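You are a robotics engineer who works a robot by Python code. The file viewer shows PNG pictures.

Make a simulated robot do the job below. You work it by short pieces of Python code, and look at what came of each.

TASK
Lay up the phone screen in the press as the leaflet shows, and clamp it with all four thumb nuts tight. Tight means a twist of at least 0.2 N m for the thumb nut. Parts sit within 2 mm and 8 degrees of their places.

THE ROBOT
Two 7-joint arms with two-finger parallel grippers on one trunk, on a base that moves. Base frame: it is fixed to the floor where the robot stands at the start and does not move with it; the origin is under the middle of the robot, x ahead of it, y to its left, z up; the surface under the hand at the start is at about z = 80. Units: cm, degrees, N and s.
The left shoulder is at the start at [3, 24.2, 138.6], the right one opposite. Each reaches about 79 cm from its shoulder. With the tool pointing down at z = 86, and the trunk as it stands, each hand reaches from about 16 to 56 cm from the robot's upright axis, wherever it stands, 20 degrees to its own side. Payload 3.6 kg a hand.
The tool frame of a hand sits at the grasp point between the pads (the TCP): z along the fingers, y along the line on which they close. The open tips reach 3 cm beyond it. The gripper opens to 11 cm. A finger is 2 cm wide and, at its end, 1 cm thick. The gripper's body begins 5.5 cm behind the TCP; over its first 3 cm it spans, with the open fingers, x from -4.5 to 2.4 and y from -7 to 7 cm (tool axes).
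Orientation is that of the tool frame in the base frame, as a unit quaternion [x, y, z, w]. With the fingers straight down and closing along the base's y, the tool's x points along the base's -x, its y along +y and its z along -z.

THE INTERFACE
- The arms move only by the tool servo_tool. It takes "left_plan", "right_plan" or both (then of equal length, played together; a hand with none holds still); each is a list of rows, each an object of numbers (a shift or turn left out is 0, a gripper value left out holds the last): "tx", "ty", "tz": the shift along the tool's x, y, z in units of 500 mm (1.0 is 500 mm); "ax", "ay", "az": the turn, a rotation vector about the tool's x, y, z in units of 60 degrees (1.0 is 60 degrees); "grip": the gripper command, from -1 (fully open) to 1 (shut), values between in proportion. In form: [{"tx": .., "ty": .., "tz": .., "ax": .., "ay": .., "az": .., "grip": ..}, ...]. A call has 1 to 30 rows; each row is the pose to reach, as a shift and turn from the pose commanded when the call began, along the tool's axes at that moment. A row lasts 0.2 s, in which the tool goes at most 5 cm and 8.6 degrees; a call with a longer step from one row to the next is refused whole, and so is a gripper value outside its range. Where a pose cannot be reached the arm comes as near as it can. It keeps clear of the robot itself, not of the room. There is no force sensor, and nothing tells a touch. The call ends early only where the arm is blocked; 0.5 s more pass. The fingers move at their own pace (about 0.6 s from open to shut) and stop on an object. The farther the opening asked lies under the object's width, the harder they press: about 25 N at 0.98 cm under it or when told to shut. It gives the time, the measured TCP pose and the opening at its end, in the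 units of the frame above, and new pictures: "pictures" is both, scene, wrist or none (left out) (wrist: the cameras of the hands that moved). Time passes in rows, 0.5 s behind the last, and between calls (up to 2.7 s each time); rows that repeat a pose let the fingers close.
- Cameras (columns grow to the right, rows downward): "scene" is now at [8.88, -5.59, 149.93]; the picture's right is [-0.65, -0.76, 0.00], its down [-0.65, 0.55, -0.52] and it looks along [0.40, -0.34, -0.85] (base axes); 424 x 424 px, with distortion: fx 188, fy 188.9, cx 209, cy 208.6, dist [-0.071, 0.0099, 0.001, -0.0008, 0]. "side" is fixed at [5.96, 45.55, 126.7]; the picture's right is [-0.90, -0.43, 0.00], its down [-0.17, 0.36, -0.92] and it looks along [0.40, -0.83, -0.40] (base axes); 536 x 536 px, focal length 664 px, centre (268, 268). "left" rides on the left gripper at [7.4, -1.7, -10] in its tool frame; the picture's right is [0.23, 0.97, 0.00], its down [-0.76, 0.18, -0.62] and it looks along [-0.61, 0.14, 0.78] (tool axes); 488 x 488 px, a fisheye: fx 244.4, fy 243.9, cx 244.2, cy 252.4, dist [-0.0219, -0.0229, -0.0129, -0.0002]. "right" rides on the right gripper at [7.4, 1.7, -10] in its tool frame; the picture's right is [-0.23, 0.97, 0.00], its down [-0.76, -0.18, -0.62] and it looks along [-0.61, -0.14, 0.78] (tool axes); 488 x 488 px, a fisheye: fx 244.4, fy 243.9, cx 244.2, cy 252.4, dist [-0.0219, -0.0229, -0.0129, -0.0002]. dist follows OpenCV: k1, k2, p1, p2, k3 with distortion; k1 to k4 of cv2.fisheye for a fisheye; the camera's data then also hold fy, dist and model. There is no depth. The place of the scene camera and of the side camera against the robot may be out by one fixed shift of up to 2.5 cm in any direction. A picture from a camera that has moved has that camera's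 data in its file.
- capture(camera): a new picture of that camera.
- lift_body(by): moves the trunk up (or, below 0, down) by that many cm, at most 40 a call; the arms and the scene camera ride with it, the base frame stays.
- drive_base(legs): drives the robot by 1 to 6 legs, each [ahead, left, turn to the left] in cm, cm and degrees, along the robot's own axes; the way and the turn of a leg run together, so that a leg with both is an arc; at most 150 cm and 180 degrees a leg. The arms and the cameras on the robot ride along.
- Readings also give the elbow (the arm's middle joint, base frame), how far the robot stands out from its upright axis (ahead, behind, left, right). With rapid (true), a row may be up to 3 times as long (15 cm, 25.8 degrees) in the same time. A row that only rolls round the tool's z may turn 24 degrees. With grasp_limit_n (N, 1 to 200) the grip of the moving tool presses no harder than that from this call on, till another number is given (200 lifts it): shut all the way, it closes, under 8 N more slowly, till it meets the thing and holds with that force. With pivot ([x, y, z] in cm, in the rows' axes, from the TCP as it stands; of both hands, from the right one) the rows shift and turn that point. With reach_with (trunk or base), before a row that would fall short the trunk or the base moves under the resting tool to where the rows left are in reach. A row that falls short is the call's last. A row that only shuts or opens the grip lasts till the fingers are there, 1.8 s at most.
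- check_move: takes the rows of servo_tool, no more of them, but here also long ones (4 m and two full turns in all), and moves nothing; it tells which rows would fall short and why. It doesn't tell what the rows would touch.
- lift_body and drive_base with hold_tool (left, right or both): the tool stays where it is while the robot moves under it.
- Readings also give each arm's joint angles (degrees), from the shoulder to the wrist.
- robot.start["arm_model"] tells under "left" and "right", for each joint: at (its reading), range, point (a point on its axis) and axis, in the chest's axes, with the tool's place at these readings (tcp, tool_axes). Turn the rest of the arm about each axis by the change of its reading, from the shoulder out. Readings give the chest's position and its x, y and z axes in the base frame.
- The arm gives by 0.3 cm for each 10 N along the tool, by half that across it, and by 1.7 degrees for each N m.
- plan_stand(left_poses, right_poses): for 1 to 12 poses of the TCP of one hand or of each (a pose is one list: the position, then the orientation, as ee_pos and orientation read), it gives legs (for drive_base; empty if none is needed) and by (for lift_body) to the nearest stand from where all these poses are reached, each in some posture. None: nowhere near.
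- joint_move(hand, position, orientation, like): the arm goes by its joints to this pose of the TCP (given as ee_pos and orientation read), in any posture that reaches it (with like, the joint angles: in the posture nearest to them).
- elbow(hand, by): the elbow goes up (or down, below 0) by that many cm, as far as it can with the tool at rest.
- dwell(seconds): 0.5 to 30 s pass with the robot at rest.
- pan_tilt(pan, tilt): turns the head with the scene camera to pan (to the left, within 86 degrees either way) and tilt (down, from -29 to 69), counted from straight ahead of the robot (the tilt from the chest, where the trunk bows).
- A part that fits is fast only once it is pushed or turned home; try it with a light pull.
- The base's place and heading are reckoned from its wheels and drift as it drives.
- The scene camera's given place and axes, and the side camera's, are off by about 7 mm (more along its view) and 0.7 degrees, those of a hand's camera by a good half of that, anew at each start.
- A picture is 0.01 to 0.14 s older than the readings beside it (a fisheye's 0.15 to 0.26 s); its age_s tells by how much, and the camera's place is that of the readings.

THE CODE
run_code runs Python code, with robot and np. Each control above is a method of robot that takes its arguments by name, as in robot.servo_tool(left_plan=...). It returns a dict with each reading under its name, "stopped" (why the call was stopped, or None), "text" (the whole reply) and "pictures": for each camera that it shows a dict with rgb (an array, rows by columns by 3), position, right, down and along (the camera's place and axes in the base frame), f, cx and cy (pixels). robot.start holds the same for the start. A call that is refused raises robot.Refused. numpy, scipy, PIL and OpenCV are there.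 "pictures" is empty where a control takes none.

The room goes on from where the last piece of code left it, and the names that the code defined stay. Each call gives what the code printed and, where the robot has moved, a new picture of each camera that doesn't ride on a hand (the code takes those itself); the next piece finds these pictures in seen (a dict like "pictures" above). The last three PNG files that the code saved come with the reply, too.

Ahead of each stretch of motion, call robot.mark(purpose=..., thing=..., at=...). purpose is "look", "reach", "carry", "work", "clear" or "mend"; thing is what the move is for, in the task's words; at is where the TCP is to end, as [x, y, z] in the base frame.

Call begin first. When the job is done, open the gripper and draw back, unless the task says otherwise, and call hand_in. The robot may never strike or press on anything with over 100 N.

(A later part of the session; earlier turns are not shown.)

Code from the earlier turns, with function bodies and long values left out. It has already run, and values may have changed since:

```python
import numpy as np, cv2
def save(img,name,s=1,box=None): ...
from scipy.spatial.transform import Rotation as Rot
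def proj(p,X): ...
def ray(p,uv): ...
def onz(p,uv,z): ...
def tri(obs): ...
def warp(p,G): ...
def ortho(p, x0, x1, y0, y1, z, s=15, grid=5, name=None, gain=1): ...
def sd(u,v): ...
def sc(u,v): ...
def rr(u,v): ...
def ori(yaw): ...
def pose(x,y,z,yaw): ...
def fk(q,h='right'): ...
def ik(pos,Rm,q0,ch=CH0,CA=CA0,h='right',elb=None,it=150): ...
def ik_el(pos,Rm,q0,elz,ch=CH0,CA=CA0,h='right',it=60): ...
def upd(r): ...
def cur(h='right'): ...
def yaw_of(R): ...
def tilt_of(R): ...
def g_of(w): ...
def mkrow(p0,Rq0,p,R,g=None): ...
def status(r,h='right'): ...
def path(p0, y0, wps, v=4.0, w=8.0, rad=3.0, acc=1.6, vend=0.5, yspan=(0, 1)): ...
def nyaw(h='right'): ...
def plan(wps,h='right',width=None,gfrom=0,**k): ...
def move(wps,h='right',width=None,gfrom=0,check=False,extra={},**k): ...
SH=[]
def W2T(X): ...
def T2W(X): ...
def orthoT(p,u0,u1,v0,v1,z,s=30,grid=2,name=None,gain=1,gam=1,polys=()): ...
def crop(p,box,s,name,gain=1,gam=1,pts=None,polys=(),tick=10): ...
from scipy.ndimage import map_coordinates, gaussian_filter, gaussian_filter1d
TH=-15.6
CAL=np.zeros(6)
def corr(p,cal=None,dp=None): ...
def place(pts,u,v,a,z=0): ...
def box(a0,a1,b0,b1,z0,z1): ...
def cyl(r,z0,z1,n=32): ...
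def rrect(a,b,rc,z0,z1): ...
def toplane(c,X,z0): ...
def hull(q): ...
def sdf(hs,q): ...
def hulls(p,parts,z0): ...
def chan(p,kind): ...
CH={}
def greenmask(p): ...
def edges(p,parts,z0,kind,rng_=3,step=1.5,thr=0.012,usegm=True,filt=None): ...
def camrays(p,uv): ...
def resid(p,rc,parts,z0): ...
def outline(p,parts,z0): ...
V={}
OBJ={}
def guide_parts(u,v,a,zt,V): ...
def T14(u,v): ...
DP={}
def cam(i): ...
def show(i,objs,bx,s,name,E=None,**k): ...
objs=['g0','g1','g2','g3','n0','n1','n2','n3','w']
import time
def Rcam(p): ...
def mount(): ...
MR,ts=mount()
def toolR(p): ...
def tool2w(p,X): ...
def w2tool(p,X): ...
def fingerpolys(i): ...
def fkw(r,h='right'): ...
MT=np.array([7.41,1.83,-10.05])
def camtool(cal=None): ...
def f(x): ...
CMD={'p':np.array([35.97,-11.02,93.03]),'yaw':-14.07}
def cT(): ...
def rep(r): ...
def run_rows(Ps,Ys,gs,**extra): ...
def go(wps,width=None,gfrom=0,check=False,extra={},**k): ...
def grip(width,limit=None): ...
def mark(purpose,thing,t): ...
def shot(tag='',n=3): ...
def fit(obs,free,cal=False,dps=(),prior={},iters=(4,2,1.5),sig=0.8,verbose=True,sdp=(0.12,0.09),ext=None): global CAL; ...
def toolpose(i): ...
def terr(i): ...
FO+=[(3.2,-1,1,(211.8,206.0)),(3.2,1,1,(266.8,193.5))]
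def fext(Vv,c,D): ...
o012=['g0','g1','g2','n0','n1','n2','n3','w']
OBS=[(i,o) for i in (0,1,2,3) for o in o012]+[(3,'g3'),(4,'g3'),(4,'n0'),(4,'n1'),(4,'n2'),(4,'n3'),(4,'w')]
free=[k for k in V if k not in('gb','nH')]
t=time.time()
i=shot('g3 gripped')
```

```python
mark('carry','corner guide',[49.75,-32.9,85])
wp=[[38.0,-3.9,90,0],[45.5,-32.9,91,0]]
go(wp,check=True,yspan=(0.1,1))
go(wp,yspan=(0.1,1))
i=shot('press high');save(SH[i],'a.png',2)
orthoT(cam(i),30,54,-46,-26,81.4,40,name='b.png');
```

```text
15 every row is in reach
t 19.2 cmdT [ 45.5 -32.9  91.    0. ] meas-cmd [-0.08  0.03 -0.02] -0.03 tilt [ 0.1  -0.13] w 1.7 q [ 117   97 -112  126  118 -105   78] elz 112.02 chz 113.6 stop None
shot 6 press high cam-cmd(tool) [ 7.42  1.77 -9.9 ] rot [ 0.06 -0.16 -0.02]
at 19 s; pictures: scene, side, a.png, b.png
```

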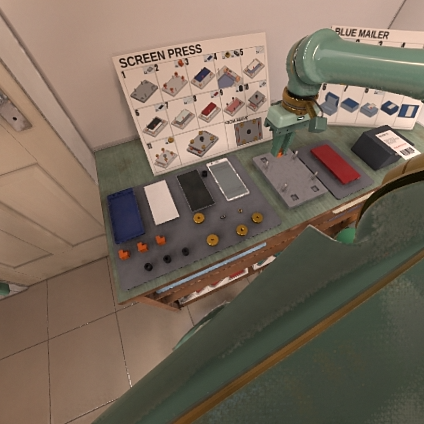

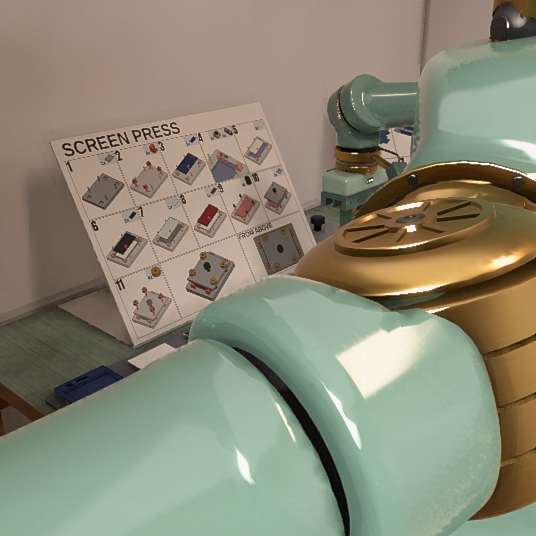

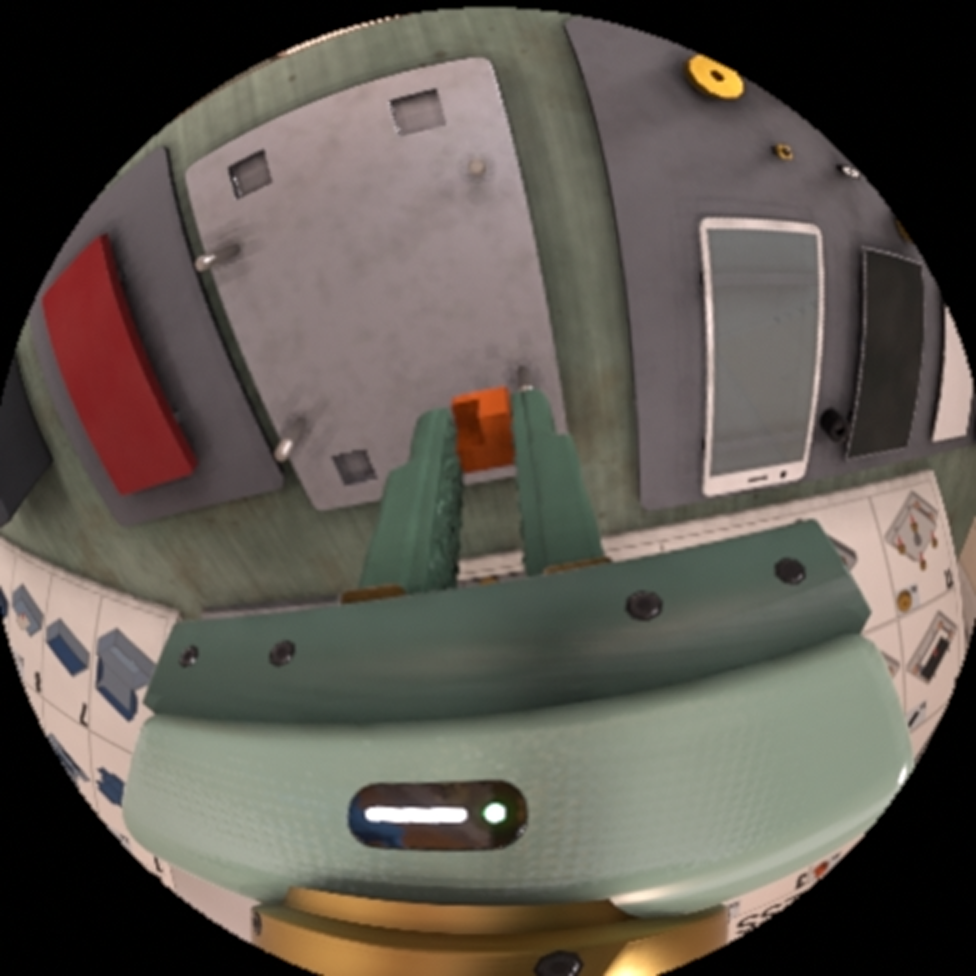

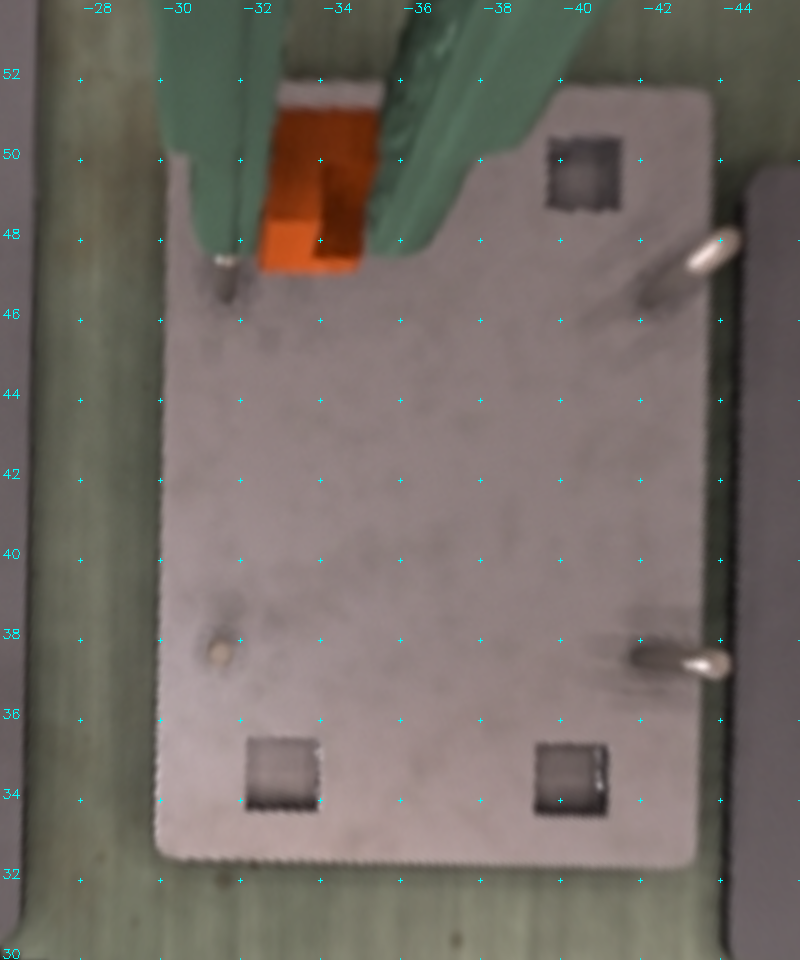

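```python
SDP=np.array([0.12,0.12,0.6,0.09,0.09,0.09])
import inspect
_rep=np.repeat
def fit(obs,free,cal=False,dps=(),prior={},iters=(4,2,1.5),sig=0.8,verbose=True,sdp=None,ext=None):
    global CAL
    sdp=SDP if sdp is None else np.array(sdp)
    V0={k:V[k] for k in prior}
    for rg in iters:
        E=[]
        for i,o in obs:
            f,z0,kind,kw=OBJ[o];p=cam(i)
            if callable(z0): z0=z0(V)
            uv=edges(p,f(V),z0,kind,rg,**kw)
            if len(uv)>2:E.append((i,o,camrays(p,uv),uv,z0))
        x0=np.r_[[V[k] for k in free],CAL if cal else [],np.ravel([DP.get(i,np.zeros(6)) for i in dps])]
        def un(x):
            Vv=dict(V);Vv.update(zip(free,x));n=len(free);c=x[n:n+6] if cal else CAL;n+=6*cal
            D=dict(DP);D.update({i:x[n+6*j:n+6*j+6] for j,i in enumerate(dps)});return Vv,c,D
        memo={}
        def fun(x,split=False):
            Vv,c,D=un(x);cs={};ck={}
            for i in set(e[0] for e in E):
                ck[i]=(i,c.tobytes(),D[i].tobytes() if i in D else b'')
                if ck[i] not in memo: memo[ck[i]]=corr(SH[i],c,D.get(i))
                cs[i]=memo[ck[i]]
            ps={o:OBJ[o][0](Vv) for o in set(e[1] for e in E)};pk={o:hash(b''.join(a.tobytes() for a in ps[o])) for o in ps}
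            rs=[]
            for i,o,rc,_,z0 in E:
                k=(ck[i],o,pk[o])
                if k not in memo: memo[k]=resid(cs[i],rc,ps[o],z0)
                rs.append(memo[k])
            if split:return rs
            r=np.concatenate(rs);r=np.sign(r)*np.sqrt(0.36*np.log1p(r*r/0.36))/sig
            pr=[(Vv[k]-(s[0] if isinstance(s,tuple) else V0[k]))/(s[1] if isinstance(s,tuple) else s) for k,s in prior.items()]
            return np.r_[r,pr,(c/0.4) if cal else [],np.ravel([D[i]/sdp for i in dps]),ext(Vv,c,D) if ext else []]
        x=x0.copy();r=fun(x);lam=1e-4
        for it in range(8):
            J=np.stack([(fun(x+1e-4*e)-r)/1e-4 for e in np.eye(len(x))],1);A=J.T@J;g=J.T@r
            for _ in range(6):
                d=-np.linalg.solve(A+lam*np.diag(np.diag(A))+1e-6*np.eye(len(x)),g);rn=fun(x+d)
                if rn@rn<r@r:break
                lam*=10
            gain=r@r-rn@rn
            if gain>0:x=x+d;r=rn;lam=max(lam/10,1e-8)
            if gain<0.02:break
        Vv,c,D=un(x);V.update(Vv);CAL=np.array(c);DP.update(D)
    sd_=np.sqrt(np.diag(np.linalg.pinv(A)))
    if verbose:
        if free:print(' '.join('%s=%.3f(%.2f)'%(k,V[k],sd_[j]) for j,k in enumerate(free)))
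        if cal:print('CAL',np.round(CAL,3),np.round(sd_[len(free):len(free)+6],2),'cam in tool',np.round(camtool()['position'],2))
        for i in dps:print('dp',i,np.round(DP[i],2),'true-cmd',np.round(terr(i),2) if 'cmd' in SH[i] else '')
        if verbose!=2:print('res',' '.join('%d%s:%d/%.2f'%(e[0],e[1],len(r),np.median(np.abs(r))) for e,r in zip(E,fun(x,True))))
    return E
V.update(Pu=42.1,Pv=-36.55,Pa=-0.4,Pz=81.35,Pl=9.7,Pw=6.8,ku=7.53,kv=3.6,ks=0.92)
def onP(pts,V,z=0): return place(pts,V['Pu'],V['Pv'],V['Pa'],V['Pz']+z)
OBJ['P']=(lambda V:[onP(rrect(V['Pl'],V['Pw'],0.5,0,0),V)],81.4,'bright',{'step':4,'usegm':False,'thr':0.02})
KS={'FL':(1,1),'FR':(1,-1),'NL':(-1,1),'NR':(-1,-1)}
for k,(a,b) in KS.items():
    OBJ['k'+k]=(lambda V,a=a,b=b:[onP(box(a*V['ku']-V['ks'],a*V['ku']+V['ks'],b*V['kv']-V['ks'],b*V['kv']+V['ks'],0,0),V)],81.4,'dark',{'thr':0.006,'step':1.2})
V.update(Gu=47.8,Gv=-18.8,Ga=0.,Gz=81.0,Gl=7.55,Gw=3.5)
OBJ['G']=(lambda V:[place(rrect(V['Gl'],V['Gw'],0.5,-0.08,0),V['Gu'],V['Gv'],V['Ga'],V['Gz'])],81,'bright',{'step':4,'thr':0.02})
pk=['kFL','kFR','kNL','kNR']
E=fit([(0,o) for o in pk+['P','G']],['Pu','Pv','Pa','Pl','Pw','ku','kv','ks','Gu','Gv','Ga','Gl','Gw'],iters=(3,2))
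DP[6]=np.array([0,0,0.8,0,0,0.])
E=fit([(6,o) for o in pk[1:]+['P','G','n3']],[],dps=(6,),iters=(5,3,2))
OBS+=[(0,o) for o in pk+['P','G']]+[(6,o) for o in pk[1:]+['P','G','n3']]+[(1,'G'),(2,'G'),(1,'kFL'),(1,'kNL'),(1,'kNR'),(1,'kFR')]
fit([(5,o) for o in ['n0','n1','n2','w']],[],dps=(5,),iters=(6,4,2))
OBS+=[(5,o) for o in ['n0','n1','n2','w']]
free=[k for k in V if k not in('gb','nH')]
E=fit(OBS,free,cal=True,dps=range(7),prior={'gH':0.3,'gn':0.2},ext=fext,iters=(2,1.5));print(np.round(fext(V,CAL,DP),1))
show(6,pk+['P','G','n3'],(70,10,430,290),4,'a.png')
```

```text
Pu=42.233(0.02) Pv=-36.521(0.02) Pa=-0.181(0.13) Pl=9.797(0.03) Pw=6.847(0.02) ku=7.605(0.02) kv=3.637(0.02) ks=0.930(0.02) Gu=48.659(0.15) Gv=-19.236(0.03) Ga=-0.334(0.48) Gl=7.180(0.15) Gw=3.521(0.03)
res 0kFL:24/0.25 0kFR:25/0.15 0kNL:28/0.12 0kNR:27/0.09 0P:81/0.07 0G:40/0.11
dp 6 [-0.    0.06  0.87  0.11  0.35  0.04] true-cmd [ 0.04  0.3  -0.09 -0.08 -0.1   0.89]
res 6kFR:56/0.20 6kNL:68/0.10 6kNR:62/0.14 6P:161/0.20 6G:80/0.36 6n3:47/0.40
dp 5 [ 0.14 -0.02  0.49 -0.05 -0.16 -0.14] true-cmd [-0.08  0.02 -0.16  0.15  0.31  0.23]
res 5n0:46/0.24 5n1:42/0.31 5n2:29/0.27 5w:115/0.14
gs=1.751(0.01) gn=0.867(0.02) gH=1.762(0.02) gz=81.860(0.09) nr=1.334(0.00) nz=81.400(0.09) g0u=37.632(0.07) g0v=12.575(0.07) g0a=-0.834(1.00) g1u=37.619(0.06) g1v=8.137(0.06) g1a=-0.816(0.84) g2u=37.593(0.06) g2v=3.718(0.05) g2a=-0.530(0.72) g3u=38.007(0.05) g3v=-3.759(0.04) g3a=6.738(0.61) n0u=39.213(0.05) n0v=-6.794(0.04) n1u=32.510(0.05) n1v=-7.536(0.04) n2u=31.914(0.05) n2v=-15.066(0.05) n3u=33.299(0.06) n3v=-20.243(0.05) wu=48.396(0.07) wv=0.604(0.06) wa=-0.366(0.19) wl=13.072(0.05) ww=6.251(0.02) wz=81.017(0.09) pw=0.976(0.03) Pu=42.194(0.09) Pv=-36.678(0.07) Pa=-0.449(0.17) Pz=81.192(0.11) Pl=9.869(0.04) Pw=6.873(0.03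) ku=7.671(0.03) kv=3.662(0.02) ks=0.931(0.01) Gu=38.875(0.09) Gv=-19.222(0.05) Ga=-0.315(0.21) Gz=81.011(0.09) Gl=16.952(0.08) Gw=3.483(0.01)
CAL [ 0.172  0.2    0.212 -0.029  0.238  0.227] [0.09 0.13 0.16 0.04 0.04 0.07] cam in tool [  7.1    1.73 -10.02]
dp 0 [-0.12  0.1   0.03 -0.09 -0.06  0.07] true-cmd 
dp 1 [ 0.03 -0.06  0.12  0.07  0.01 -0.05] true-cmd 
dp 2 [ 0.03  0.01  0.07  0.07 -0.06  0.02] true-cmd 
dp 3 [ 0.01  0.04  0.05 -0.03  0.19  0.17] true-cmd [ 0.01 -0.03  0.04 -0.01  0.31  0.26]
dp 4 [ 0.07 -0.02 -0.9  -0.01 -0.11 -0.05] true-cmd [-0.    0.02 -0.21  0.22  0.23 -0.82]
dp 5 [ 0.09 -0.03  0.19 -0.03 -0.13 -0.14] true-cmd [-0.07  0.05 -0.16  0.11  0.29 -0.07]
dp 6 [ 0.16  0.05  0.77  0.05  0.2  -0.01] true-cmd [ 0.02  0.15 -0.13  0.08 -0.07  0.79]
res 0g0:28/0.18 0g1:28/0.20 0g2:37/0.13 0n0:28/0.12 0n1:29/0.11 0n2:31/0.12 0n3:31/0.10 0w:32/0.11 1g0:33/0.13 1g1:30/0.07 1g2:28/0.14 1n0:28/0.13 1n1:29/0.08 1n2:28/0.17 1n3:27/0.11 1w:58/0.18 2g0:75/0.19 2g1:70/0.21 2g2:74/0.18 2n0:55/0.20 2n1:59/0.16 2n2:51/0.14 2n3:45/0.17 2w:88/0.16 3g0:108/0.19 3g1:117/0.21 3g2:105/0.20 3n0:52/0.22 3n1:80/0.20 3n2:63/0.09 3n3:53/0.14 3w:27/0.11 3g3:91/0.17 4g3:126/0.20 4n0:91/0.15 4n1:89/0.27 4n2:88/0.21 4w:101/0.11 0kFL:24/0.29 0kFR:24/0.17 0kNL:28/0.13 0kNR:27/0.11 0P:81/0.14 0G:49/0.29 6kFR:55/0.11 6kNL:67/0.14 6kNR:62/0.12 6P:160/0.11 6G:93/0.11 6n3:46/0.15 1G:41/0.35 2G:28/0.15 1kFL:18/0.14 1kNL:19/0.14 1kNR:16/0.16 1kFR:16/0.12 5n0:44/0.17 5n1:42/0.30 5n2:24/0.33 5w:115/0.12
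[ 0.5 -0.5  0.6  0.8 -1.   1.  -1.1  0.4  0.8 -0.4 -1.6  0.9]
at 19 s; pictures: a.png
```

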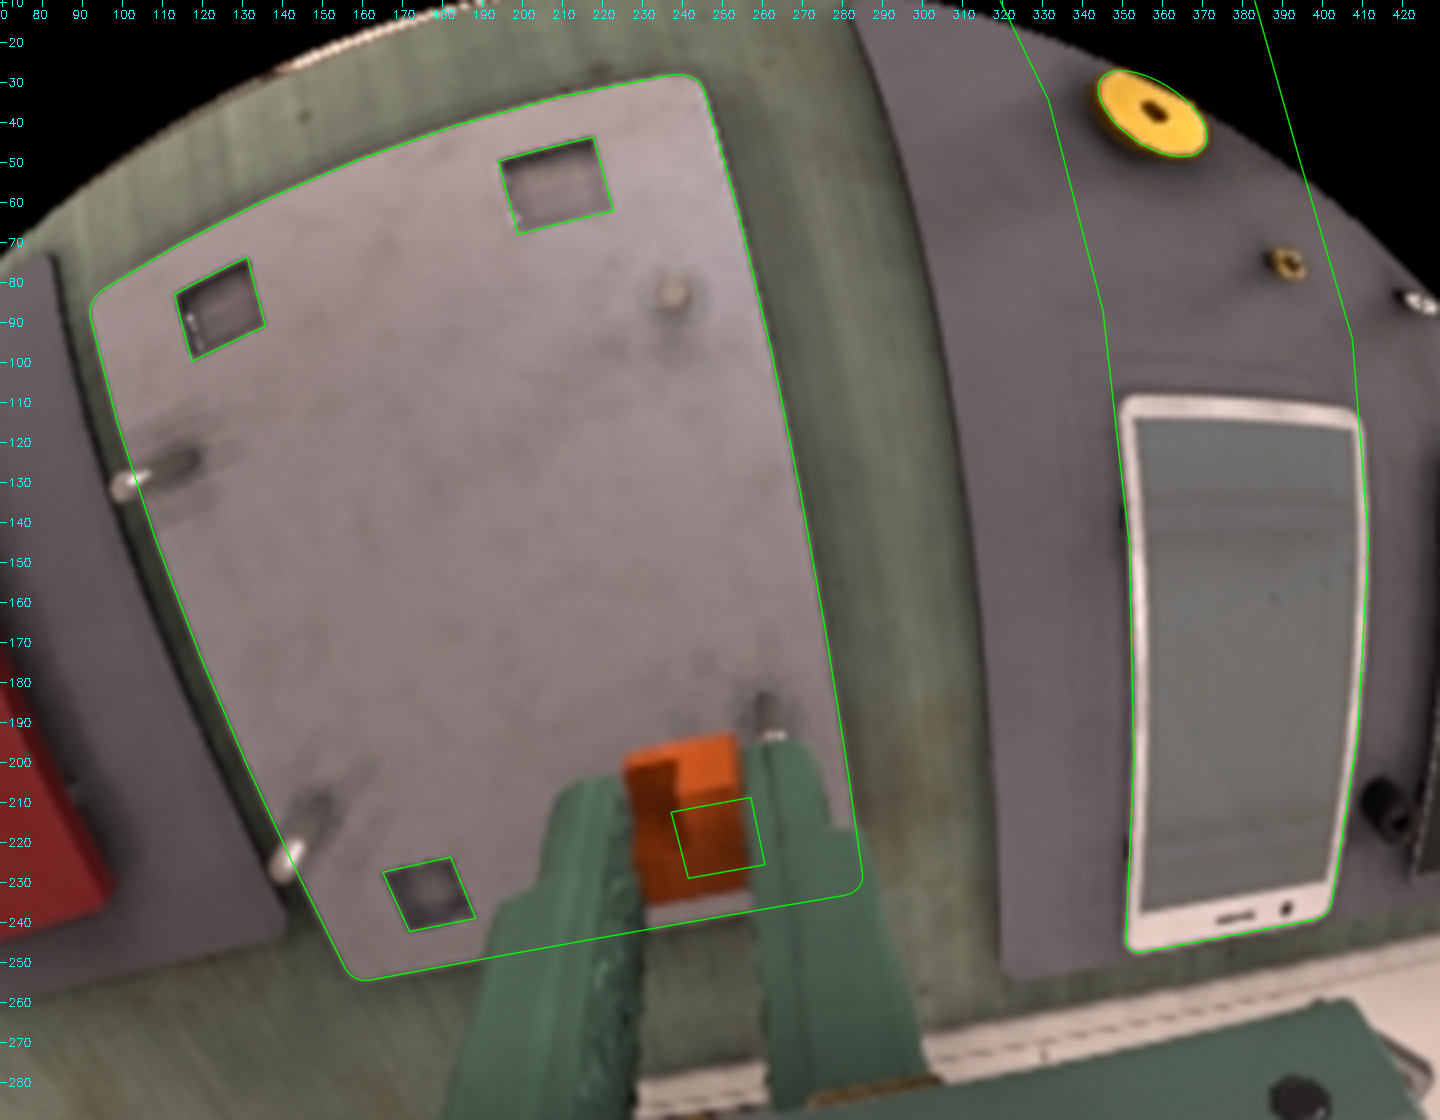

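```python
V['Gu']=48.2;V['Gl']=7.6
fit([(i,'G') for i in (0,1,2,6)],['Gu','Gv','Ga','Gl','Gw','Gz'])
HI={}
def hand(i):
    if i not in HI:
        Rt=ori(TH).as_matrix();p=dict(SH[i]);Rc=Rt@MR
        p.update(position=Rt@MT,right=Rc[:,0],down=Rc[:,1],along=Rc[:,2],ee=np.zeros(3));p.pop('cmd',None);SH.append(p);HI[i]=len(SH)-1
    return HI[i]
V.update(hu=0.,hv=0.,ha=-90.,hz=-2.03)
OBJ['hg']=(lambda V:guide_parts(V['hu'],V['hv'],V['ha'],V['hz'],V),-3,'orange',{'usegm':False,'step':1})
V['gs']=1.78;V['gH']=1.78
h=hand(6);fit([(h,'hg')],['hu','hv','ha'],iters=(3,2));show(h,['hg'],(205,180,285,250),12,'a.png')
print(V['hu'],V['hv'])
fit([(h,'hg')],['hu','hv','ha','gH','gs'],iters=(2,));show(h,['hg'],(205,180,285,250),12,'b.png')
def ppt(a,b,z=0): return onP([[a,b,z]],V)[0]
print(ppt(V['ku'],V['kv']))
```

```text
Gu=48.341(0.02) Gv=-19.274(0.01) Ga=-0.315(0.15) Gl=7.488(0.02) Gw=3.483(0.01) Gz=81.011(0.02)
res 0G:48/0.23 1G:43/0.29 2G:31/0.14 6G:98/0.10
hu=-0.031(0.01) hv=-0.018(0.01) ha=-89.622(0.74)
res 7hg:166/0.41
-0.03139729930734697 -0.01801315638766785
hu=-0.025(0.01) hv=-0.033(0.01) ha=-90.962(0.63) gH=1.831(0.04) gs=1.707(0.01)
res 7hg:165/0.18
[ 49.89299661 -33.07561746  81.19191923]
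at 19 s; pictures: a.png, b.png
```

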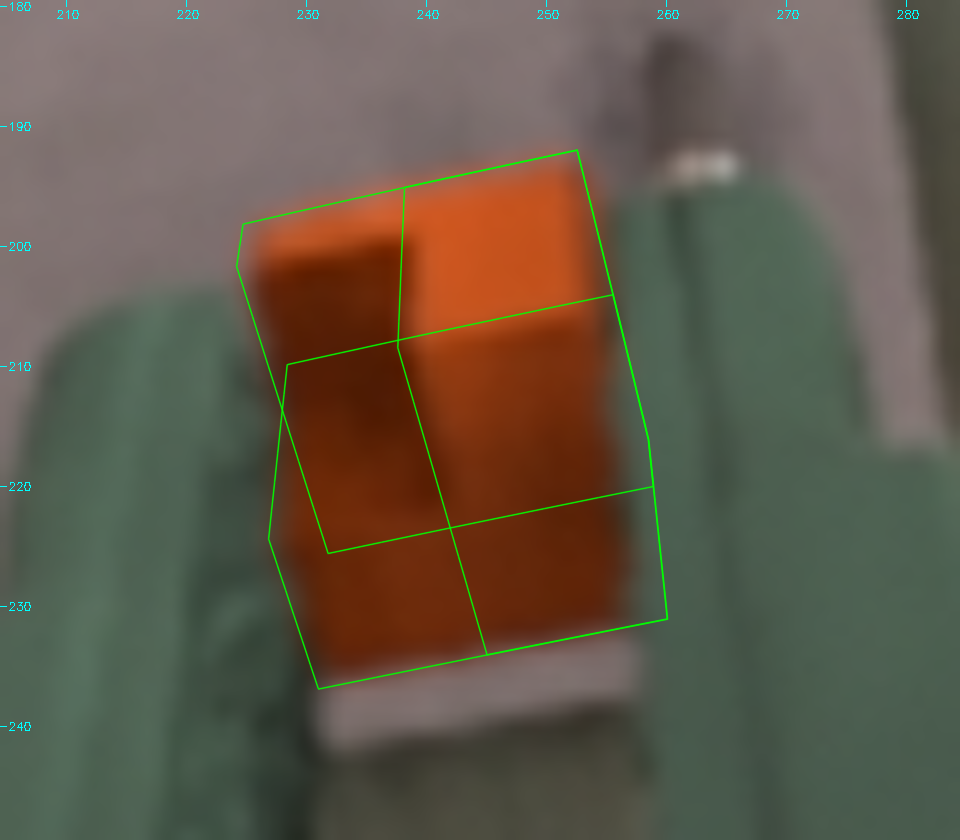

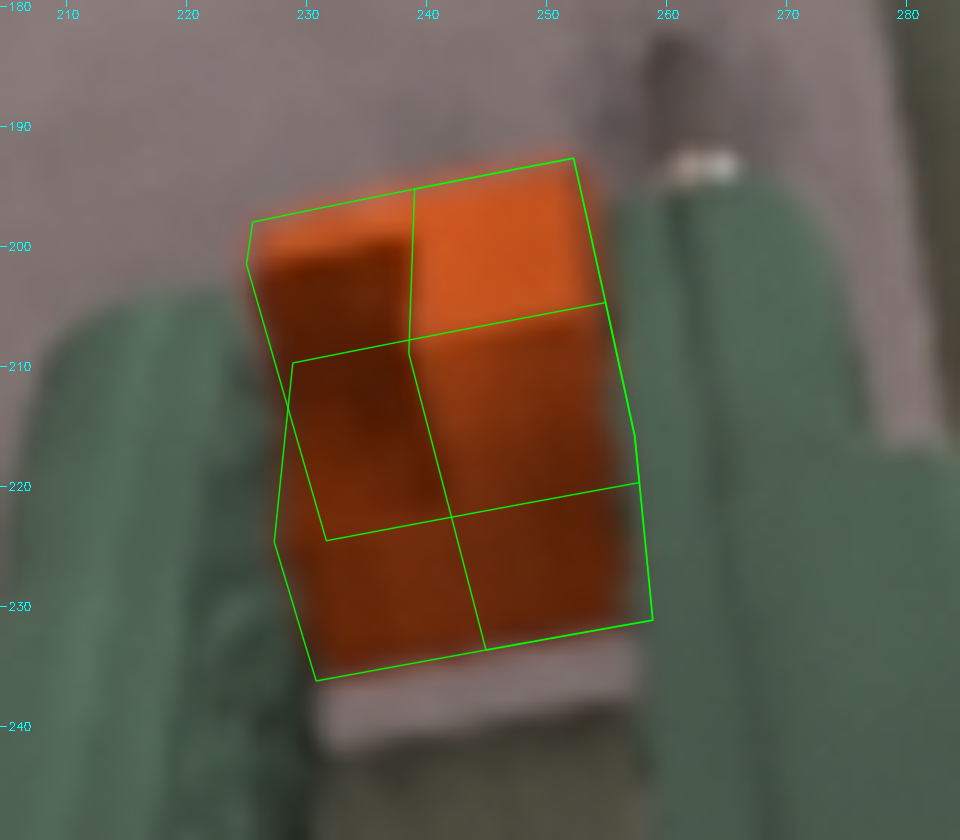

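```python
V['gs']=1.76;V['gH']=1.8;V['gb']=0.45;V['hu']=-0.03;V['hv']=-0.025
go([[49.9,-33.2,88.2,-1.0],[49.9,-33.2,85.95,-1.2]],v=2.5,rad=2)
i=shot('FL hover')
def locate(i,objs_,init=None,**k):
    # pose of the camera against known objects, starting from the commanded pose
    p=SH[i];Rt=ori(p['cyaw']+(0 if init is None else init[3])).as_matrix();t=p['cmd']+(0 if init is None else T2W(init[:3]))
    Q=Rt@MR@Rcam(p).T;pos=t+Rt@MT
    DP[i]=np.r_[np.degrees(Rot.from_matrix(Q).as_rotvec()),pos-p['ee']-Q@(p['position']-p['ee'])]
    return fit([(i,o) for o in objs_],[],dps=(i,),iters=(5,3,1.5),**k)
locate(i,['P','G','kFR','kNL','kNR'],init=[0,0.15,-0.13,0.8])
show(i,pk+['P','G'],(70,10,430,290),4,'a.png');show(i,pk,(200,160,290,250),10,'b.png')
```

```text
t 20.7 cmdT [ 49.9  -33.2   85.95  -1.2 ] meas-cmd [ 0.03  0.14 -0.08] 0.12 tilt [-0.36 -0.06] w 1.7 q [ 111   87 -116  114  110  -90   70] elz 112.73 chz 113.6 stop None
shot 8 FL hover cam-cmd(tool) [  7.38   1.91 -10.03] rot [ 0.15  0.2  -0.24]
dp 8 [-0.02 -0.   -0.03  0.12 -0.15 -0.24] true-cmd [ 0.14 -0.03 -0.28 -0.16  0.19  0.21]
res 8P:145/0.10 8G:110/0.20 8kFR:75/0.11 8kNL:9/0.72
at 21 s; pictures: scene, side, a.png, b.png
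```

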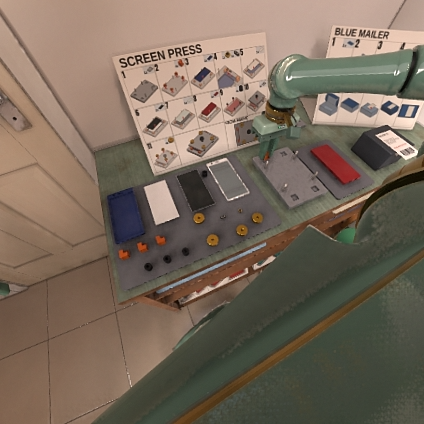

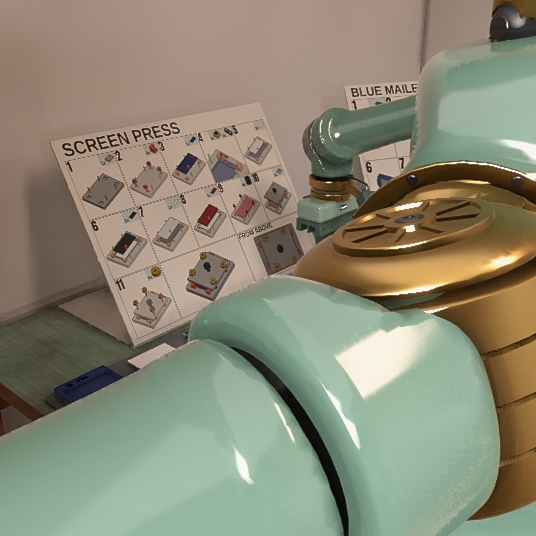

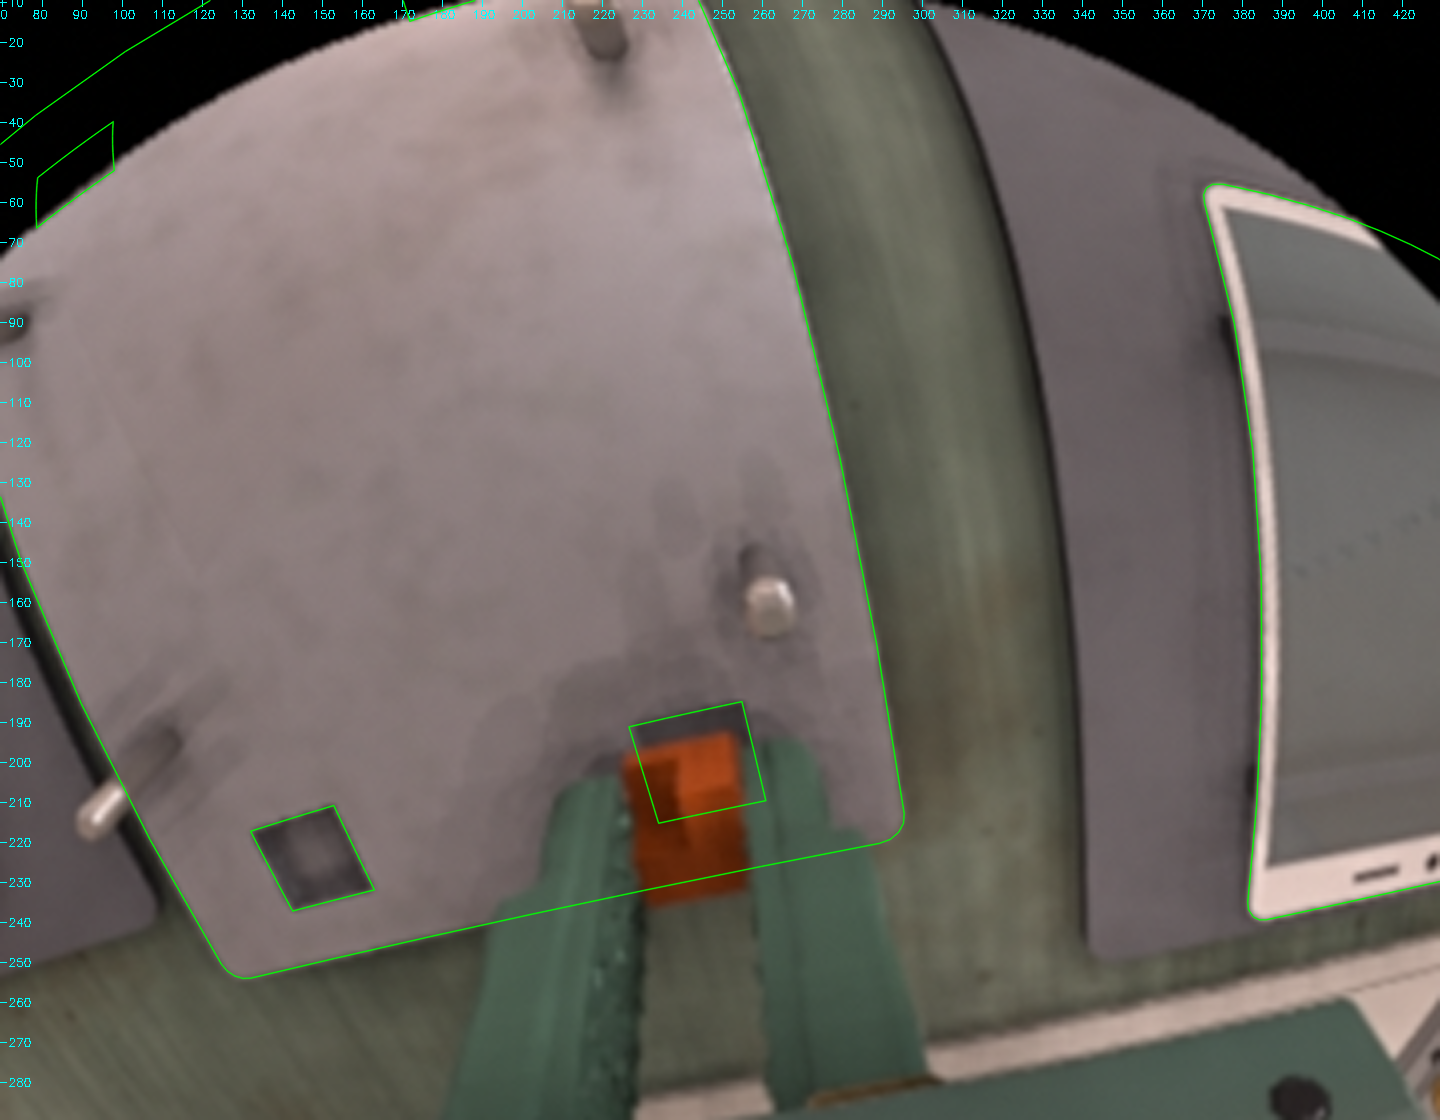

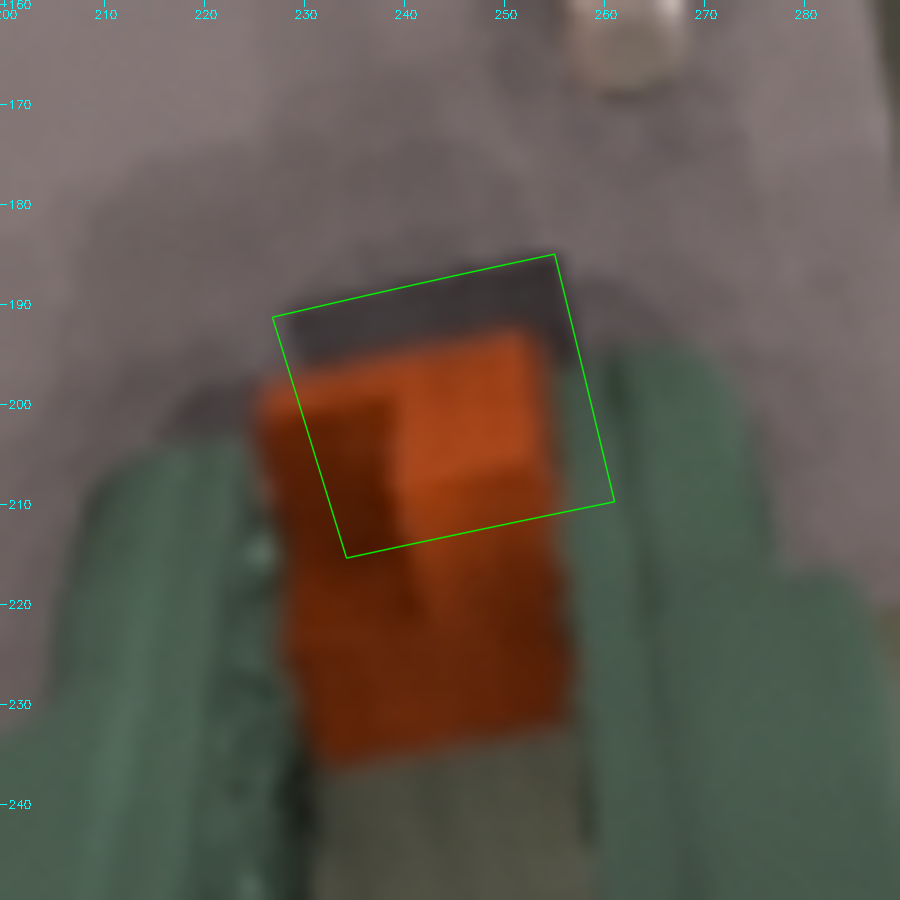

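```python
def cmask(p,kind,thr,dil=5):
    cache=CH.setdefault(id(p['rgb']),{'keep':p['rgb']});k=('m',kind,thr,dil)
    if k not in cache: cache[k]=cv2.dilate((gaussian_filter(chan(p,kind),0.7)>thr).astype(np.uint8),np.ones((dil,dil),np.uint8))>0
    return cache[k]
_edges=edges
def edges(p,parts,z0,kind,rng_=3,excl=(),**k):
    o=_edges(p,parts,z0,kind,rng_,**k)
    if len(o): o=o[np.hypot(o[:,0]-244,o[:,1]-250)<236]
    for kd,th in excl:
        if len(o): o=o[~cmask(p,kd,th)[np.round(o[:,1]).astype(int),np.round(o[:,0]).astype(int)]]
    return o
for k in pk: OBJ[k][3]['excl']=[('orange',0.11)]
OBJ['P'][3]['excl']=[('orange',0.13)]
OBS+=[(8,o) for o in ['P','G','kFR','kFL']]
free=[k for k in V if k not in('gb','nH') and k[0]!='h']
DPS=[0,1,2,3,4,5,6,8]
E=fit(OBS,free,cal=True,dps=DPS,prior={'gH':0.3,'gn':0.2},ext=fext,iters=(2,1.5),verbose=2)
def handpt(i,x):
    # point given in the hand frame (a=0 axes, from the TCP) -> table frame, by the fitted camera pose
    t,Rt=toolpose(i);return W2T(t+Rt@ori(TH).as_matrix().T@T2W(np.array(x,float)))
def truea(i): return (yaw_of(Rot.from_matrix(toolpose(i)[1]))-TH-(SH[i]['cyaw']-TH)+180)%360-180+SH[i]['cyaw']-TH
h=hand(8);fit([(h,'hg')],['hu','hv','ha'],iters=(3,2))
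b=handpt(8,[V['hu'],V['hv'],V['hz']-1.8]);print('bottom',b,'pocket',ppt(V['ku'],V['kv']),'d',ppt(V['ku'],V['kv'])-b,'a',truea(8),V['Pa'])
crop(cam(8),(200,160,290,250),10,'b.png',pts=[e[3] for e in E if e[0]==8 and e[1]=='kFL'][0],polys=outline(cam(8),OBJ['kFL'][0](V),81.2));
```

```text
gs=1.751(0.01) gn=0.865(0.02) gH=1.754(0.02) gz=81.911(0.09) nr=1.331(0.00) nz=81.454(0.09) g0u=37.642(0.07) g0v=12.550(0.07) g0a=-0.791(1.00) g1u=37.623(0.06) g1v=8.117(0.06) g1a=-0.724(0.84) g2u=37.592(0.06) g2v=3.706(0.05) g2a=-0.649(0.72) g3u=37.995(0.05) g3v=-3.758(0.04) g3a=6.737(0.61) n0u=39.196(0.05) n0v=-6.788(0.04) n1u=32.503(0.05) n1v=-7.522(0.04) n2u=31.900(0.05) n2v=-15.035(0.04) n3u=33.272(0.05) n3v=-20.205(0.05) wu=48.368(0.06) wv=0.586(0.05) wa=-0.420(0.17) wl=13.045(0.05) ww=6.237(0.02) wz=81.068(0.09) pw=0.973(0.03) Pu=42.127(0.07) Pv=-36.609(0.06) Pa=-0.452(0.15) Pz=81.276(0.11) Pl=9.841(0.03) Pw=6.850(0.03) ku=7.642(0.03) kv=3.653(0.01) ks=0.929(0.01) Gu=48.275(0.06) Gv=-19.240(0.05) Ga=-0.377(0.18) Gz=81.089(0.09) Gl=7.467(0.02) Gw=3.468(0.01)
CAL [ 0.217  0.184  0.242 -0.024  0.249  0.248] [0.08 0.13 0.15 0.04 0.04 0.07] cam in tool [  7.07   1.73 -10.01]
dp 0 [-0.1   0.11  0.01 -0.09 -0.03  0.06] true-cmd 
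dp 1 [ 0.01 -0.06  0.09  0.08 -0.   -0.05] true-cmd 
dp 2 [ 0.01 -0.01  0.03  0.06 -0.07  0.05] true-cmd 
dp 3 [-0.    0.04  0.02 -0.04  0.18  0.21] true-cmd [ 0.   -0.04  0.08 -0.02  0.31  0.22]
dp 4 [ 0.05 -0.01 -0.91 -0.02 -0.11 -0.  ] true-cmd [-0.01  0.02 -0.17  0.2   0.23 -0.83]
dp 5 [ 0.1  -0.05  0.17 -0.04 -0.13 -0.1 ] true-cmd [-0.08  0.05 -0.12  0.12  0.28 -0.1 ]
dp 6 [0.18 0.05 0.79 0.01 0.26 0.04] true-cmd [-0.03  0.2  -0.09  0.1  -0.06  0.81]
dp 8 [ 0.01  0.01 -0.04  0.06 -0.09 -0.18] true-cmd [ 0.08  0.02 -0.23 -0.13  0.21  0.2 ]
hu=-0.051(0.01) hv=-0.076(0.01) ha=-96.616(0.56)
res 9hg:207/0.36
bottom [ 49.92127952 -33.26070857  81.89435393] pocket [ 49.79799416 -33.01668962  81.27598016] d [-0.12328536  0.24401896 -0.61837377] a -1.0026607591913557 -0.4518564857245487
at 21 s; pictures: b.png
```

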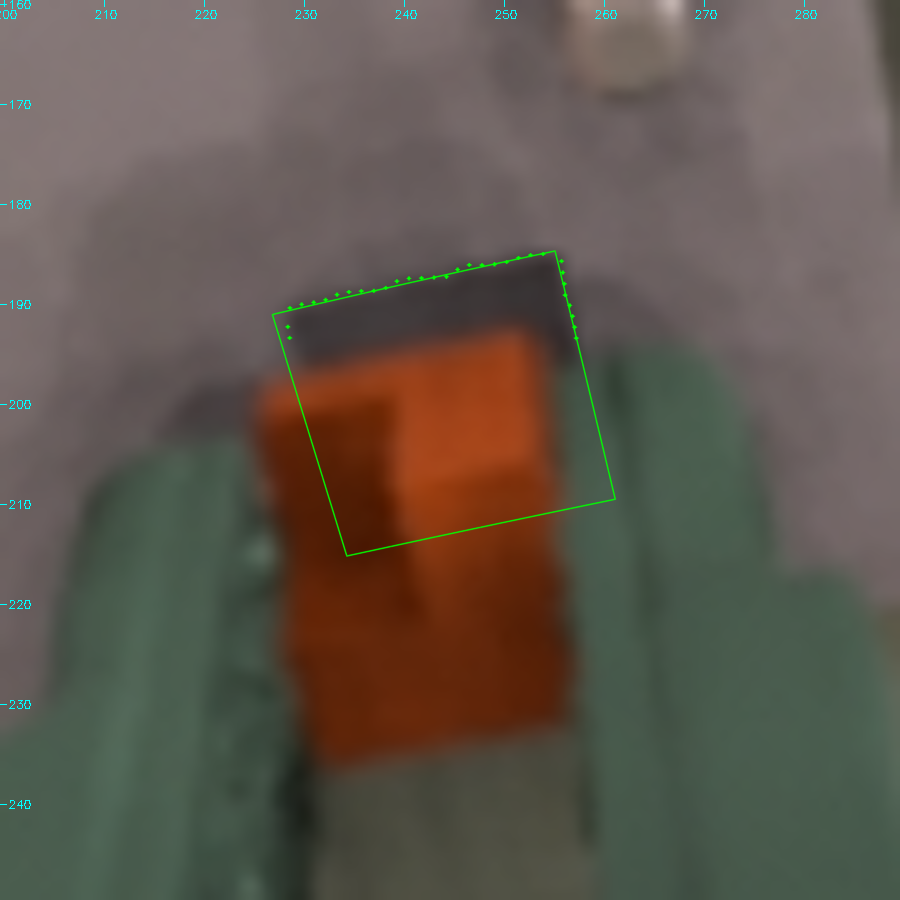

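```python
V['ha']=-90;fit([(h,'hg')],['hu','hv'],iters=(3,2))
def rel(du,dv,dz,da=0,**k):
    c=cT();return go([c+[du,dv,dz,da]],**({'v':1.0}|k))
rel(-0.13,0.2,-0.45,0.5)
i=shot('FL rim');locate(i,['P','G','kFR','kFL'],init=[0.08,0.02,-0.23,0.2])
V['hu']=-0.04;V['hv']=-0.025
b=handpt(i,[V['hu'],V['hv'],V['hz']-1.8]);print('d',ppt(V['ku'],V['kv'])-b,'a',truea(i),V['Pa'])
show(i,pk,(200,160,290,250),10,'b.png',gam=0.8)
```

```text
hu=-0.027(0.01) hv=-0.030(0.01)
res 9hg:173/0.32
t 21.3 cmdT [ 49.77 -33.    85.5   -0.7 ] meas-cmd [-0.01  0.02 -0.11] 0.2 tilt [0.03 0.23] w 1.7 q [ 110   88 -116  114  109  -88   69] elz 112.77 chz 113.6 stop None
shot 10 FL rim cam-cmd(tool) [  7.34   1.73 -10.  ] rot [-0.32  0.04 -0.19]
dp 10 [-0.36  0.2  -0.5   0.01 -0.03 -0.03] true-cmd [ 0.08 -0.05 -0.09 -0.08  0.13 -0.31]
res 10P:138/0.09 10G:97/0.13 10kFR:76/0.10 10kFL:4/0.37
d [-0.00592293  0.05994889 -0.30263749] a -1.0068287885411689 -0.4518564857245487
at 21 s; pictures: scene, side, b.png
```

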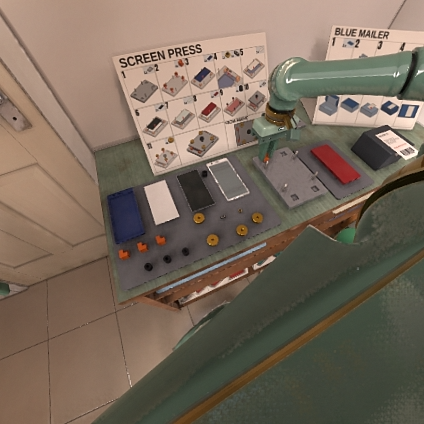

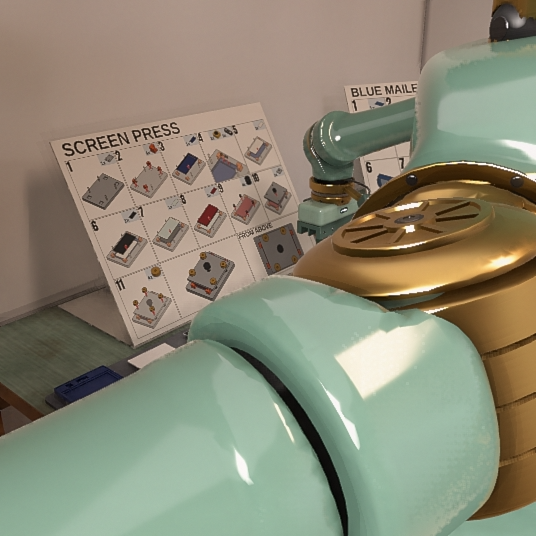

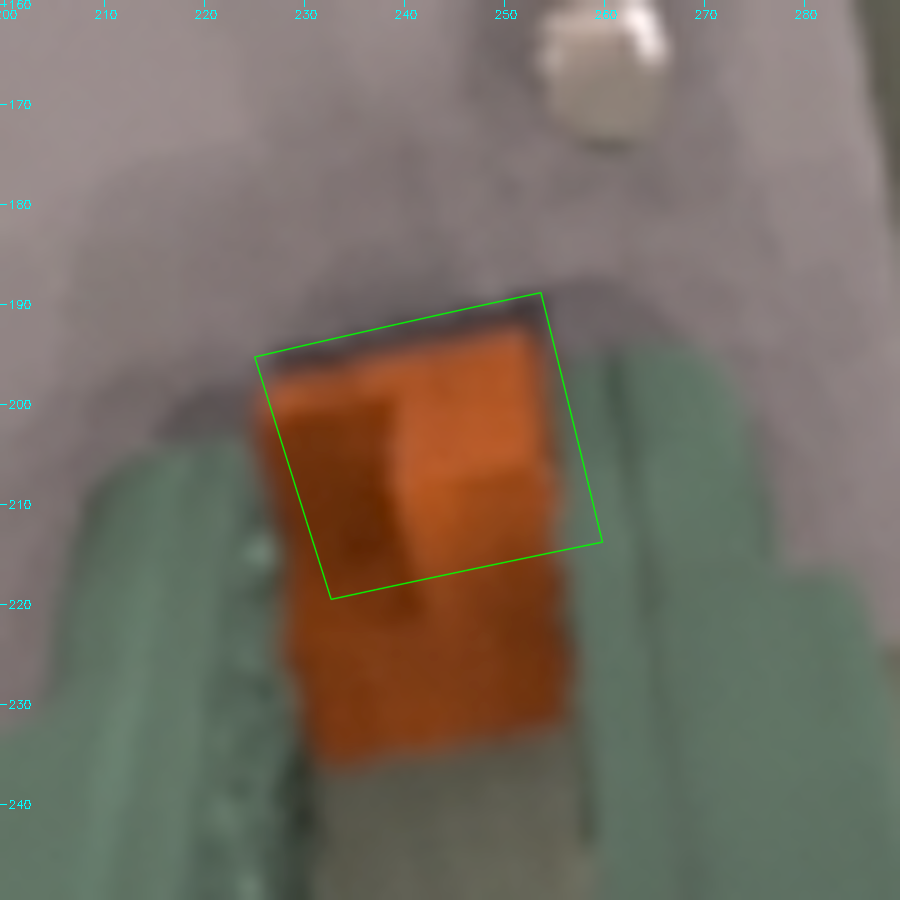

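```python
c=cT();go([c+[0,0.06,-0.15,0.6],c+[0,0.06,-0.85,0.6]],v=0.35,rad=0.05)
i=shot('FL in');locate(i,['P','G','kFR'],init=[0.08,-0.05,-0.0,-0.3])
b=handpt(i,[V['hu'],V['hv'],V['hz']-1.8]);print('d',ppt(V['ku'],V['kv'])-b,'a',truea(i),V['Pa'])
show(i,pk,(200,160,290,250),10,'b.png',gam=0.8)
```

```text
t 22.2 cmdT [ 49.77 -32.94  84.65  -0.1 ] meas-cmd [0.   0.12 0.4 ] 0.19 tilt [0.29 0.42] w 1.7 q [ 110   87 -116  113  109  -87   68] elz 112.73 chz 113.63 stop None
shot 11 FL in cam-cmd(tool) [  7.41   1.76 -10.49] rot [-0.54 -0.06 -0.06]
dp 11 [-0.06 -0.09 -0.15  0.03 -0.04 -0.1 ] true-cmd [ 0.06  0.03  0.33  0.52 -0.16 -0.09]
res 11P:139/0.08 11G:99/0.11 11kFR:78/0.08
d [ 0.00904714 -0.08690919  0.1219062 ] a -0.1898552398199982 -0.4518564857245487
at 22 s; pictures: scene, side, b.png
```

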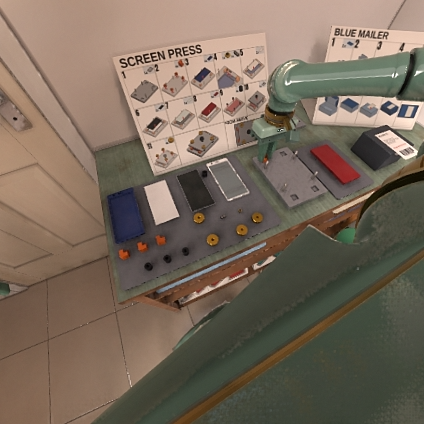

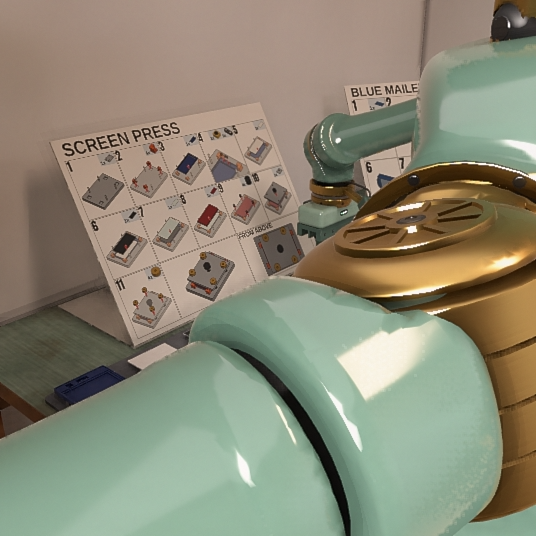

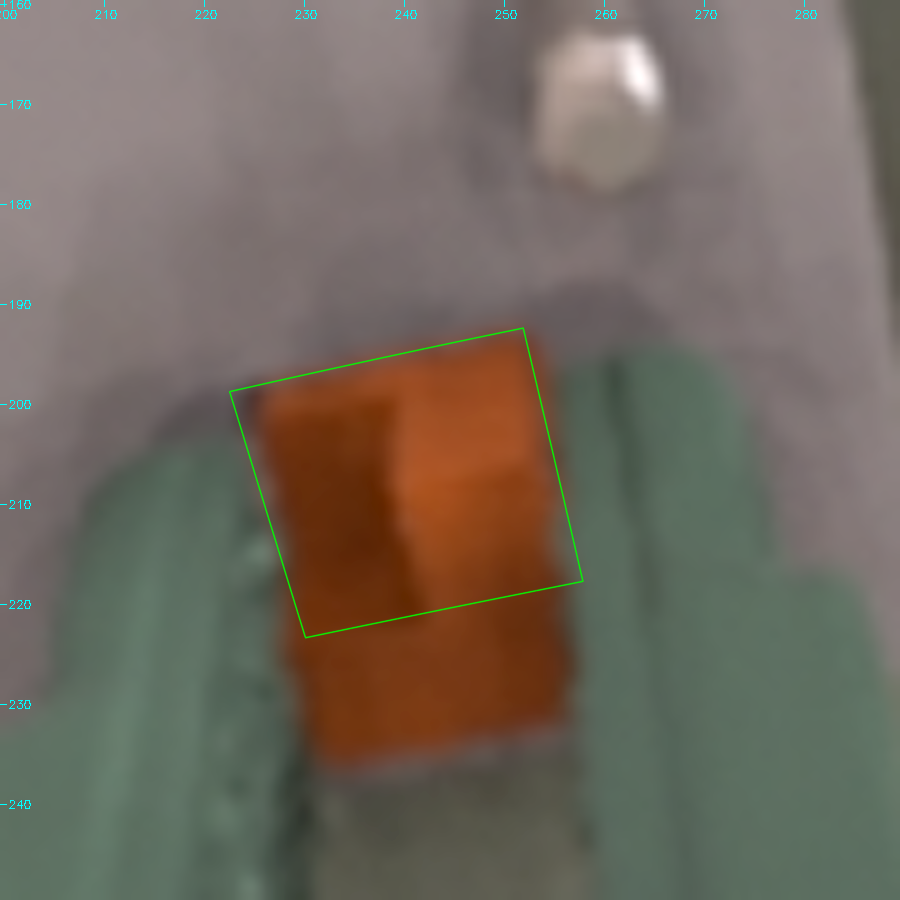

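```python
def seq(offs,width=None,**extra):
    c=cT();Ps=[T2W(c[:3]+np.array(o[:3])) for o in offs];Ys=[CMD['yaw']+(o[3] if len(o)>3 else 0) for o in offs]
    return run_rows(Ps,Ys,[None if width is None else g_of(width)]*len(offs),**extra)
mark('work','corner guide',cT()+[0,-0.12,0,0])
seq([[0,-0.02,0.3],[0,-0.07,0.32],[0,-0.12,0.3],[0,-0.15,0.25],[0,-0.13,0.1],[0,-0.12,0]])
i=shot('FL in2');locate(i,['P','G','kFR'],init=[0.08,0.0,0.1,-0.1])
b=handpt(i,[V['hu'],V['hv'],V['hz']-1.8]);print('d',ppt(V['ku'],V['kv'])-b,'a',truea(i),V['Pa'])
show(i,pk,(200,160,290,250),10,'b.png',gam=0.8)
```

```text
t 23.7 cmdT [ 49.77 -33.06  84.65  -0.1 ] meas-cmd [0.02 0.05 0.1 ] 0.19 tilt [-0.11  0.02] w 1.69 q [ 109   87 -116  113  108  -86   68] elz 112.63 chz 113.59 stop None
shot 12 FL in2 cam-cmd(tool) [ 7.4   1.83 -9.94] rot [-0.18 -0.01 -0.15]
dp 12 [-0.02 -0.03  0.02  0.01 -0.07  0.12] true-cmd [ 0.05 -0.    0.    0.17 -0.04  0.16]
res 12P:143/0.08 12G:97/0.11 12kFR:79/0.10
d [0.01425163 0.06895777 0.45304544] a 0.0638261743321138 -0.4518564857245487
at 24 s; pictures: scene, side, b.png
```

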